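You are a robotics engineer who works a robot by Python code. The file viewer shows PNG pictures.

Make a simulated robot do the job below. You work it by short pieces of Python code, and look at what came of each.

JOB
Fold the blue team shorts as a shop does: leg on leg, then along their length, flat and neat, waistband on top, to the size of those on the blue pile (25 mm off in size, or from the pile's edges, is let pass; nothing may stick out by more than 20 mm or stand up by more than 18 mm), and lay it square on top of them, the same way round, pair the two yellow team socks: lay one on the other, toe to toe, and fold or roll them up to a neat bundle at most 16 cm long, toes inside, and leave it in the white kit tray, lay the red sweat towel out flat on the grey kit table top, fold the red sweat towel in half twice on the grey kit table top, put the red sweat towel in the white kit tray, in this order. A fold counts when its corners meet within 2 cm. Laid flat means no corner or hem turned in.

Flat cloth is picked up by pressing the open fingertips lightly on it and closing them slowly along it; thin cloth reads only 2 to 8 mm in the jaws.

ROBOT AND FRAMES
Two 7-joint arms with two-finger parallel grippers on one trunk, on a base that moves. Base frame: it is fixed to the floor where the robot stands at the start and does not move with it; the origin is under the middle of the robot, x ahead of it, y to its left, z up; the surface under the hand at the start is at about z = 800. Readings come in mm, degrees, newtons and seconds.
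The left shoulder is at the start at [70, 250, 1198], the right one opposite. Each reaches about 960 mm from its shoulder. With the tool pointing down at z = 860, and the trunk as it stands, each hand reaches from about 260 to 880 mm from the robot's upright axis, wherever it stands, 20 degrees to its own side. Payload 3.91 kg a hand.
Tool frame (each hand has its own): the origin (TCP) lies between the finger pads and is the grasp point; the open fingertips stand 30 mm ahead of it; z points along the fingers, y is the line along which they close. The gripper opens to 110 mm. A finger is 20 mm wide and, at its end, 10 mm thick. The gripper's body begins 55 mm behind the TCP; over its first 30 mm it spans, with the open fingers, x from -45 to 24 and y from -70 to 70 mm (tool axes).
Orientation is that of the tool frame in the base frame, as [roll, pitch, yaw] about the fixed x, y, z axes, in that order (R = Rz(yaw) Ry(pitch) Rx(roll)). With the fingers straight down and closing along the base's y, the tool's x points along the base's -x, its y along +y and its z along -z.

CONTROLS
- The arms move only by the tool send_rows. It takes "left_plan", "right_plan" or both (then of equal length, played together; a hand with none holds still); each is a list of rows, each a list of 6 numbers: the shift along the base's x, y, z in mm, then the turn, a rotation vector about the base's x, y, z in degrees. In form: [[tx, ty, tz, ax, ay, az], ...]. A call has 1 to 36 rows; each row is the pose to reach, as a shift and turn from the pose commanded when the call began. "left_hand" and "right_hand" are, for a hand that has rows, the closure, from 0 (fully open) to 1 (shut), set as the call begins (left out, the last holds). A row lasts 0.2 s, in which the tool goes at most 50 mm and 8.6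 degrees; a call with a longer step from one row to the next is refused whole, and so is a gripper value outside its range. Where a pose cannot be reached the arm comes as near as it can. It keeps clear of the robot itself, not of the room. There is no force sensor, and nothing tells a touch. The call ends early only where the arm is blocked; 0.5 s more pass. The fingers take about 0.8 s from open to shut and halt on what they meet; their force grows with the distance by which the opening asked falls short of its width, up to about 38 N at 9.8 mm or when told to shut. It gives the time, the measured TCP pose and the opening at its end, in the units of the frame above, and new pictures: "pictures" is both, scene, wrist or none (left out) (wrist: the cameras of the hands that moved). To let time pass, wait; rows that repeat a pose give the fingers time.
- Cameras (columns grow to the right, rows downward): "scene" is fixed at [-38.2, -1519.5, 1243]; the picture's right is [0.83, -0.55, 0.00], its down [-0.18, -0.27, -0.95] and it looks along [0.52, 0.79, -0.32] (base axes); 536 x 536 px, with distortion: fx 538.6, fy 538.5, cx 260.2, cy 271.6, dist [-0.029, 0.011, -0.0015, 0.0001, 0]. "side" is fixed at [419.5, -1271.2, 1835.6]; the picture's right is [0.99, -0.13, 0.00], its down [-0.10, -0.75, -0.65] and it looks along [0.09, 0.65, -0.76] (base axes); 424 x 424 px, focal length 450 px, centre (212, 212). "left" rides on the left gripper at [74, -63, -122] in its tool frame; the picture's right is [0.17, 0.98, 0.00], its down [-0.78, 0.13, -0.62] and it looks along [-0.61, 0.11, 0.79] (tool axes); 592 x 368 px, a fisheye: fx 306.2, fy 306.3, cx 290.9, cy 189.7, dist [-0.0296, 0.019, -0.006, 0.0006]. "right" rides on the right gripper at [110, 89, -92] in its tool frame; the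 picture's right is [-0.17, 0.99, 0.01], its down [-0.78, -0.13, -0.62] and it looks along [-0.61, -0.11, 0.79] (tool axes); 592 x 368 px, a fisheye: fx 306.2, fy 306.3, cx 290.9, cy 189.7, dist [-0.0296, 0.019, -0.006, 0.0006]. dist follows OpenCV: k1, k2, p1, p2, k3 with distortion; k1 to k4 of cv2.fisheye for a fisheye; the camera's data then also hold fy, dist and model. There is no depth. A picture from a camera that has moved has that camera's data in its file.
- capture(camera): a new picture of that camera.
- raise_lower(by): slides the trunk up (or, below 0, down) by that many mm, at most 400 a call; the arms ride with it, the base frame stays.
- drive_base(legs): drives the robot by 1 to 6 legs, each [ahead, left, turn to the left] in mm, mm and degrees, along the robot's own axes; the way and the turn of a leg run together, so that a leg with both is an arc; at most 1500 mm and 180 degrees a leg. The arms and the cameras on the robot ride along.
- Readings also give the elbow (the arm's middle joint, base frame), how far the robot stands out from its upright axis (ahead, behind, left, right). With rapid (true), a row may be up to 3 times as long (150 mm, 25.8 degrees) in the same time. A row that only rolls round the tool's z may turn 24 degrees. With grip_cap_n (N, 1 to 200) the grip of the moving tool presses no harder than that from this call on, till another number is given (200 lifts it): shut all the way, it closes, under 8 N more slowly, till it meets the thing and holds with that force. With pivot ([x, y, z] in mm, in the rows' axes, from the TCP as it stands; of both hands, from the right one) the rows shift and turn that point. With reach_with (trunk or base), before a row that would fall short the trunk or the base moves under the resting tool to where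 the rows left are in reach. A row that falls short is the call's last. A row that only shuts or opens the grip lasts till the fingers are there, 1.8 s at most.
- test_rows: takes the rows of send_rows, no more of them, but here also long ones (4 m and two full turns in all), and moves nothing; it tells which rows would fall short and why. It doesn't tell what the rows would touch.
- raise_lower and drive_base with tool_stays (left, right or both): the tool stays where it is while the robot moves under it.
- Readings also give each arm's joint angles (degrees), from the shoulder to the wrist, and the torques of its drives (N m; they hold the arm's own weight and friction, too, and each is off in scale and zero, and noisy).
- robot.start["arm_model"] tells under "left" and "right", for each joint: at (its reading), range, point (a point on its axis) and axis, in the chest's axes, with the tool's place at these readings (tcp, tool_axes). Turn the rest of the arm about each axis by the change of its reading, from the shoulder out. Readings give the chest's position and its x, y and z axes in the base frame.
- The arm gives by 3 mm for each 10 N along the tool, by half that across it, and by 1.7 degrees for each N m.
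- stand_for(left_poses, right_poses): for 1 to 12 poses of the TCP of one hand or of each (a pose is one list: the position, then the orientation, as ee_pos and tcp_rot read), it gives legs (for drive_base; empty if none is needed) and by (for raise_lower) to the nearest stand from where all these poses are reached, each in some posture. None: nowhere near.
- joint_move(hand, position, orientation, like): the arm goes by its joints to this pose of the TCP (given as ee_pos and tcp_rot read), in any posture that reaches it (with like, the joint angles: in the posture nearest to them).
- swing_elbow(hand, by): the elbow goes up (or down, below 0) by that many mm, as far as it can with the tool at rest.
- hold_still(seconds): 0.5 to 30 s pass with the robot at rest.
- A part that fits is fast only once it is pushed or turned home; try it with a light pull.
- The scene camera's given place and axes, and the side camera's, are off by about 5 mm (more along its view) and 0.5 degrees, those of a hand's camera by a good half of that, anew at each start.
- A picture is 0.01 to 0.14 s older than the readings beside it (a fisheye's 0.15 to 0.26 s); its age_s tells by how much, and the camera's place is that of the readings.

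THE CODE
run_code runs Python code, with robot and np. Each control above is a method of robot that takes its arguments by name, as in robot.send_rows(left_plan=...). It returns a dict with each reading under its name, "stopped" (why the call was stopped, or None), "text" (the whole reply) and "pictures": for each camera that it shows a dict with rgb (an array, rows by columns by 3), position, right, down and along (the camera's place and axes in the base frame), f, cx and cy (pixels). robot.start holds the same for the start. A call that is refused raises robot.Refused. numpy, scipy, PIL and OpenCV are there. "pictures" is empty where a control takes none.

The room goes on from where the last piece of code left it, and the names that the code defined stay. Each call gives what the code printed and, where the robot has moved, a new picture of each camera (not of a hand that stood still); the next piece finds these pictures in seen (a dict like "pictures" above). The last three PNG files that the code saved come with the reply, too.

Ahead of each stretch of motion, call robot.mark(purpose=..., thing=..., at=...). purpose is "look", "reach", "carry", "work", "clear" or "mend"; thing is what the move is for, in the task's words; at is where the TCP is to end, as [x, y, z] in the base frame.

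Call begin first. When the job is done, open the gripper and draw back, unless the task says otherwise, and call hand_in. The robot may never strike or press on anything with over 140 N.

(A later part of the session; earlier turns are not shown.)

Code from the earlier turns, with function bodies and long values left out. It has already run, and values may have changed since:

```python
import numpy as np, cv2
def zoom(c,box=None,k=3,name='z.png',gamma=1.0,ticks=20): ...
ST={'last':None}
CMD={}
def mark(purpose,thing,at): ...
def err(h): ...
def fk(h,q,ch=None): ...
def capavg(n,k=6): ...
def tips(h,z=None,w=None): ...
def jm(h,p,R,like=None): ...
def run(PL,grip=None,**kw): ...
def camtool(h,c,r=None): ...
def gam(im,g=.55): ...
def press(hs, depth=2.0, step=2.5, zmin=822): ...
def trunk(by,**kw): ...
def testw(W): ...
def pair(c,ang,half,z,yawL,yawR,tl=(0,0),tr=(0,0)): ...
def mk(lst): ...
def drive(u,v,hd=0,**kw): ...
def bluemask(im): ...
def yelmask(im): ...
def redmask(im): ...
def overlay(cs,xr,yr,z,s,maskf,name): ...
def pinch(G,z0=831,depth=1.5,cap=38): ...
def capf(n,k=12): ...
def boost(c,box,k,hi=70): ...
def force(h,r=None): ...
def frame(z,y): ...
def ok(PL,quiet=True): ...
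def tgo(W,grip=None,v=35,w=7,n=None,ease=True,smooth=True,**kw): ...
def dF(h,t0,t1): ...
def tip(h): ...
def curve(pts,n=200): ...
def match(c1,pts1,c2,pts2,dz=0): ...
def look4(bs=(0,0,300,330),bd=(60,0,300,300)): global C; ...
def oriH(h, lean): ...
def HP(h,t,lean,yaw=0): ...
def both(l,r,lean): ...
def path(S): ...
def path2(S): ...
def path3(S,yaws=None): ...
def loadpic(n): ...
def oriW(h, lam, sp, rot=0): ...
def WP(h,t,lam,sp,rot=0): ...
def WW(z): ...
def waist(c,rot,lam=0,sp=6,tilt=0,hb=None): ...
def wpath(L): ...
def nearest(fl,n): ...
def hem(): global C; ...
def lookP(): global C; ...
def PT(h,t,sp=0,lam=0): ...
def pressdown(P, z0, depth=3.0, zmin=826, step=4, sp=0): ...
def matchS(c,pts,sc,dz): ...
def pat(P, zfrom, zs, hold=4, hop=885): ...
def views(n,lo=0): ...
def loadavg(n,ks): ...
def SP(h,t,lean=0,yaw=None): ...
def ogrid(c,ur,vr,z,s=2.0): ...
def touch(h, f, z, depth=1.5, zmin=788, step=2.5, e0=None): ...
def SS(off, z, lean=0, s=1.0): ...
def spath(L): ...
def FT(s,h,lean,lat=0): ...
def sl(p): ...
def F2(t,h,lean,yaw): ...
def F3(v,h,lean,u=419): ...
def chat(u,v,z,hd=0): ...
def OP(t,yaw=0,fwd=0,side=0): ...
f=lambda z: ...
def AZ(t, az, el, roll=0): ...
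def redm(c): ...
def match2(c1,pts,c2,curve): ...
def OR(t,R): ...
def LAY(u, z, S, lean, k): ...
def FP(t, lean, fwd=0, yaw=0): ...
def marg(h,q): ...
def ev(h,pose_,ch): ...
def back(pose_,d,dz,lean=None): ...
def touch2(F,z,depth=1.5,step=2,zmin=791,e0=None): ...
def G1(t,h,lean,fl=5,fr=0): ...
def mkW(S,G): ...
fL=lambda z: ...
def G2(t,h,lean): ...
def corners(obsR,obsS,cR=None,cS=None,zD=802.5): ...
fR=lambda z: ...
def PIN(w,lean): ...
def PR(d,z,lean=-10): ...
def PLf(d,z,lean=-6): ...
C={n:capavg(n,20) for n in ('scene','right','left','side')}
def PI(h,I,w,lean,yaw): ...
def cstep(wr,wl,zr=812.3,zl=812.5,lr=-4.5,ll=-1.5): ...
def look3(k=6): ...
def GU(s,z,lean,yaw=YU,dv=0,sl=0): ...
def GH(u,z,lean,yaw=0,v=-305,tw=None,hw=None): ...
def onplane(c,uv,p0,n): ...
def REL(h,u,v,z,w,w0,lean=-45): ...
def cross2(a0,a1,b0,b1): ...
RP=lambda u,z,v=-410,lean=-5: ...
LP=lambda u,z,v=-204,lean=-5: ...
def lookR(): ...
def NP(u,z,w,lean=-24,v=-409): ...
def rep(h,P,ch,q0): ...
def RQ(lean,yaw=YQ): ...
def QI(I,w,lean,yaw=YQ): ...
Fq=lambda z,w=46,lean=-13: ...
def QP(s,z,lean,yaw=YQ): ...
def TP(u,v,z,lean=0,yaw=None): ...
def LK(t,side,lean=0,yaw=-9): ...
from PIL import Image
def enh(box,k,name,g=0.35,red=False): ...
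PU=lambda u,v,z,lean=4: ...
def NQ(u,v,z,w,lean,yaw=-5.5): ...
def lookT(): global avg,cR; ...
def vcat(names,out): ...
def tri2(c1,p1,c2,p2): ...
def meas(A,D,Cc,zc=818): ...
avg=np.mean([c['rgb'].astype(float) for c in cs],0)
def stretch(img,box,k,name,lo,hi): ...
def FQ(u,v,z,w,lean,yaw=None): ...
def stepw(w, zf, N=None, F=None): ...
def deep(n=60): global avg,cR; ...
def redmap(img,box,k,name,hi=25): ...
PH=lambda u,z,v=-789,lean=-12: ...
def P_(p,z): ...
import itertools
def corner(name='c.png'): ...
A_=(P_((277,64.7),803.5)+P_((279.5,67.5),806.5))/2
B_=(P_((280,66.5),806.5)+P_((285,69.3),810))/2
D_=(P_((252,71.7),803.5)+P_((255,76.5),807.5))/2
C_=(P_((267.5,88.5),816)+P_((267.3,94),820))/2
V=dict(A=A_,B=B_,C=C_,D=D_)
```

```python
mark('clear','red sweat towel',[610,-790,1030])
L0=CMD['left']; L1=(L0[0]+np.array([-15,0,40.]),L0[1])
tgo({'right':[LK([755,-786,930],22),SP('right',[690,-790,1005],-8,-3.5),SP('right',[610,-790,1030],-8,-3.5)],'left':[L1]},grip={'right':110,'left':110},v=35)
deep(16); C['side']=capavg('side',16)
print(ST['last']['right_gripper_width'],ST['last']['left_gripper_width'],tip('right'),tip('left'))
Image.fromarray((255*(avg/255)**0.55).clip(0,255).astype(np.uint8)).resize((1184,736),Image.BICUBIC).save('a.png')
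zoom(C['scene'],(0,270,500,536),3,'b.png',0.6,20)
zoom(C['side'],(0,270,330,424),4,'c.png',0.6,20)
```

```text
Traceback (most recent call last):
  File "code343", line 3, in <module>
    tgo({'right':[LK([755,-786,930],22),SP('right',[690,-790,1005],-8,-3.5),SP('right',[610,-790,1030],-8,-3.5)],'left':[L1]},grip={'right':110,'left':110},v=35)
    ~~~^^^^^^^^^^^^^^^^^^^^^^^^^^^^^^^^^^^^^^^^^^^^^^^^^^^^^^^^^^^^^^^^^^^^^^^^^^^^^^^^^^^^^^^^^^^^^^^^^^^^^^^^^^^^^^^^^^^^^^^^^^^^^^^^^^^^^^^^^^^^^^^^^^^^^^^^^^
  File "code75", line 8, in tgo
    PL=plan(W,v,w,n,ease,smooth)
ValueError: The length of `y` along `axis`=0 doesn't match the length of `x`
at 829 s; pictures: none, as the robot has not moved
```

```python
Ls=[(L0[0]+np.array([-15,0,40.])*f,L0[1]) for f in (0.35,0.7,1)]
tgo({'right':[LK([755,-786,930],22),SP('right',[690,-790,1005],-8,-3.5),SP('right',[610,-790,1030],-8,-3.5)],'left':Ls},grip={'right':110,'left':110},v=35)
deep(16); C['side']=capavg('side',16)
print(ST['last']['right_gripper_width'],ST['last']['left_gripper_width'],tip('right'),tip('left'))
Image.fromarray((255*(avg/255)**0.55).clip(0,255).astype(np.uint8)).resize((1184,736),Image.BICUBIC).save('a.png')
zoom(C['scene'],(0,270,500,536),3,'b.png',0.6,20)
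zoom(C['side'],(0,270,330,424),4,'c.png',0.6,20)
```

```text
110.0 109.6 [ 610. -790. 1030.] [ 441.1 -175.7  958.7]
at 831 s; pictures: scene, right, left, side, a.png, b.png, c.png
```

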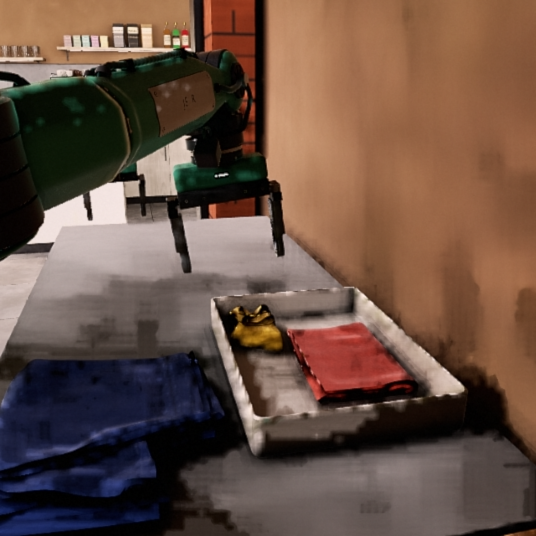

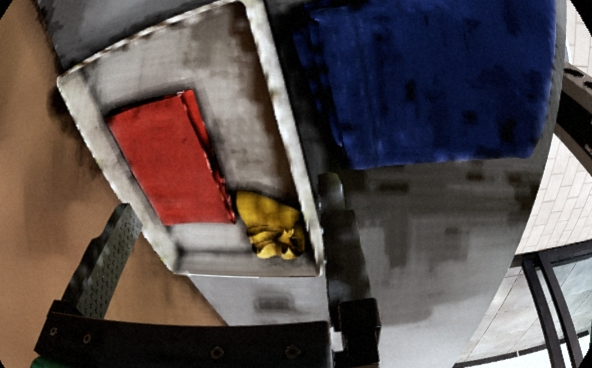

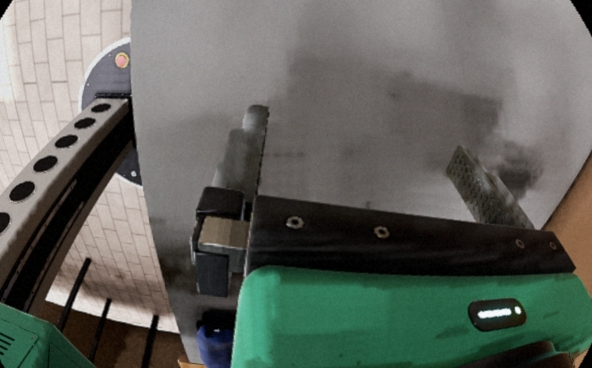

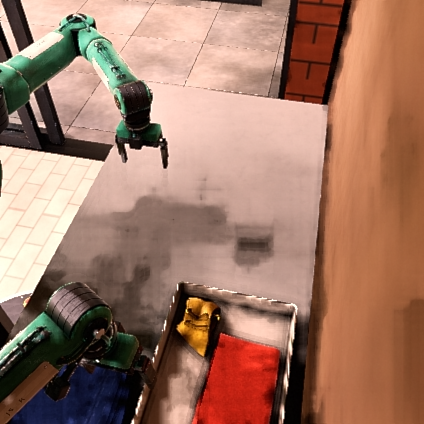

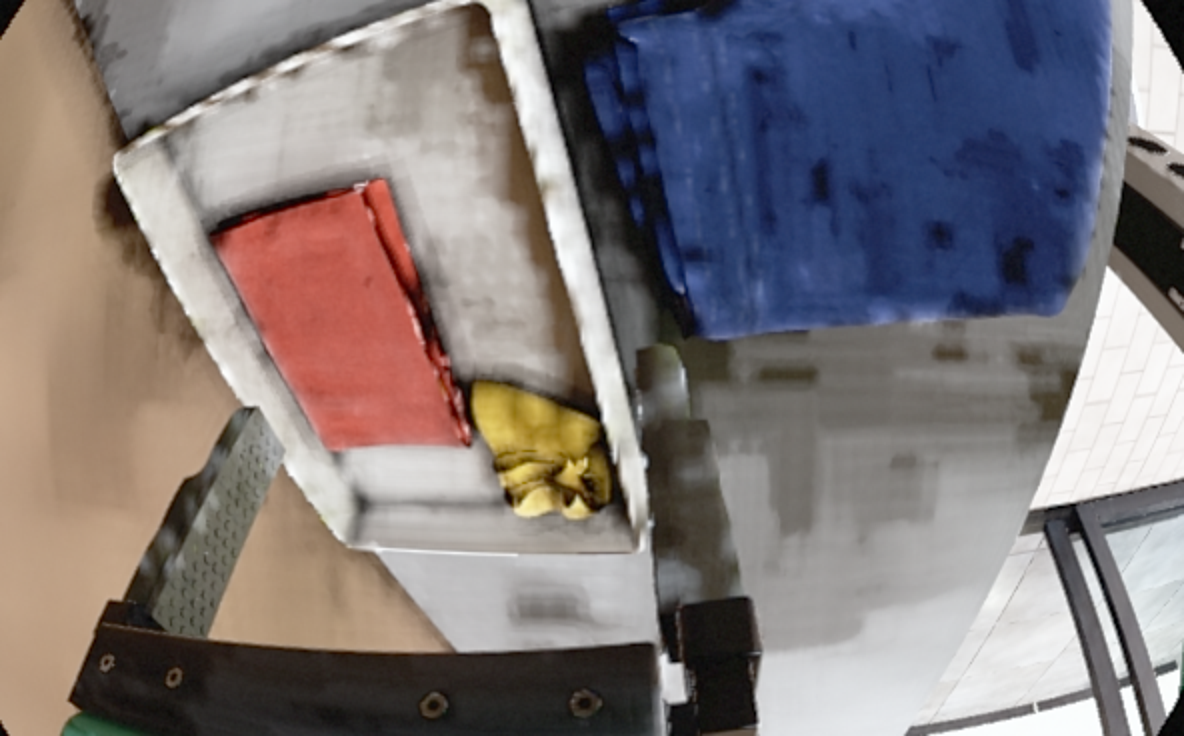

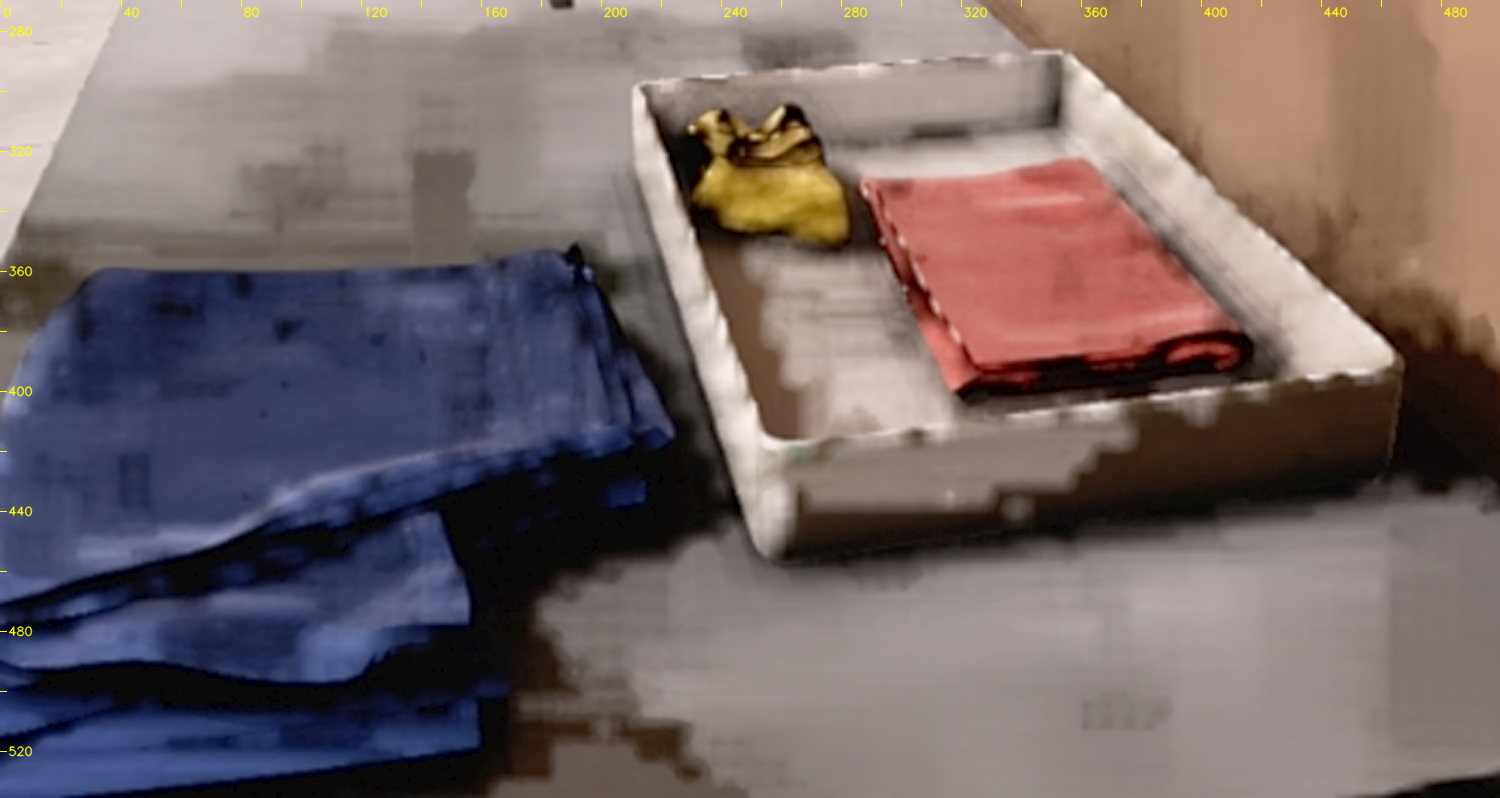

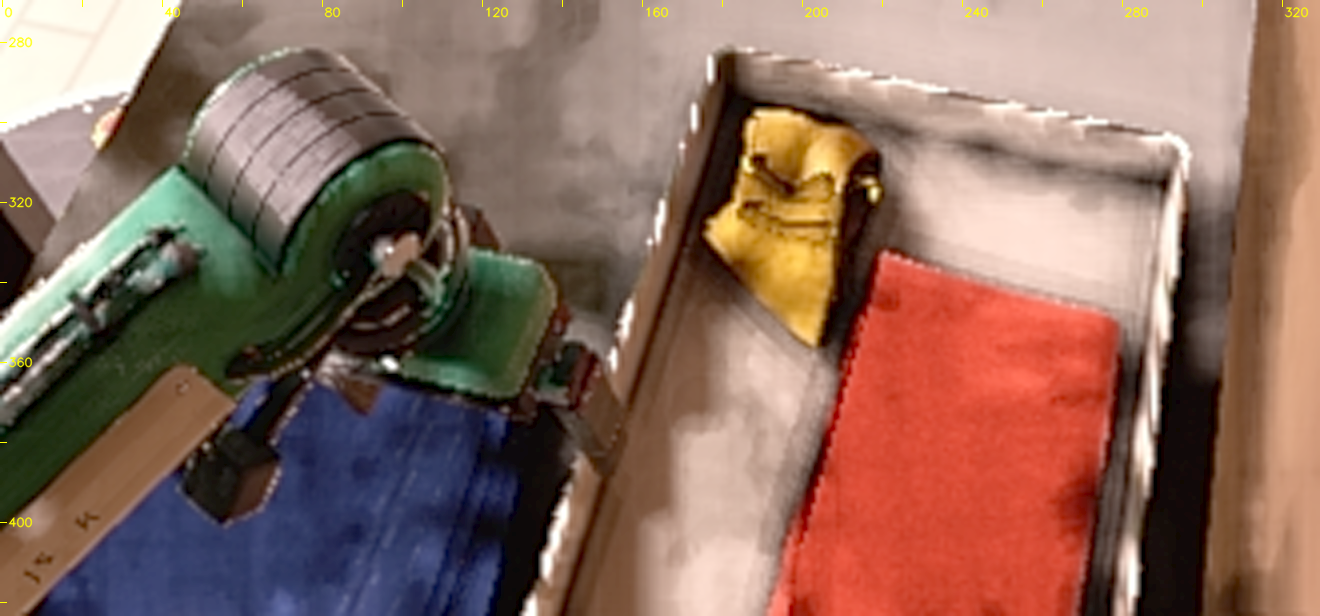

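Request:
hand_in()

```text
Handed in.
```

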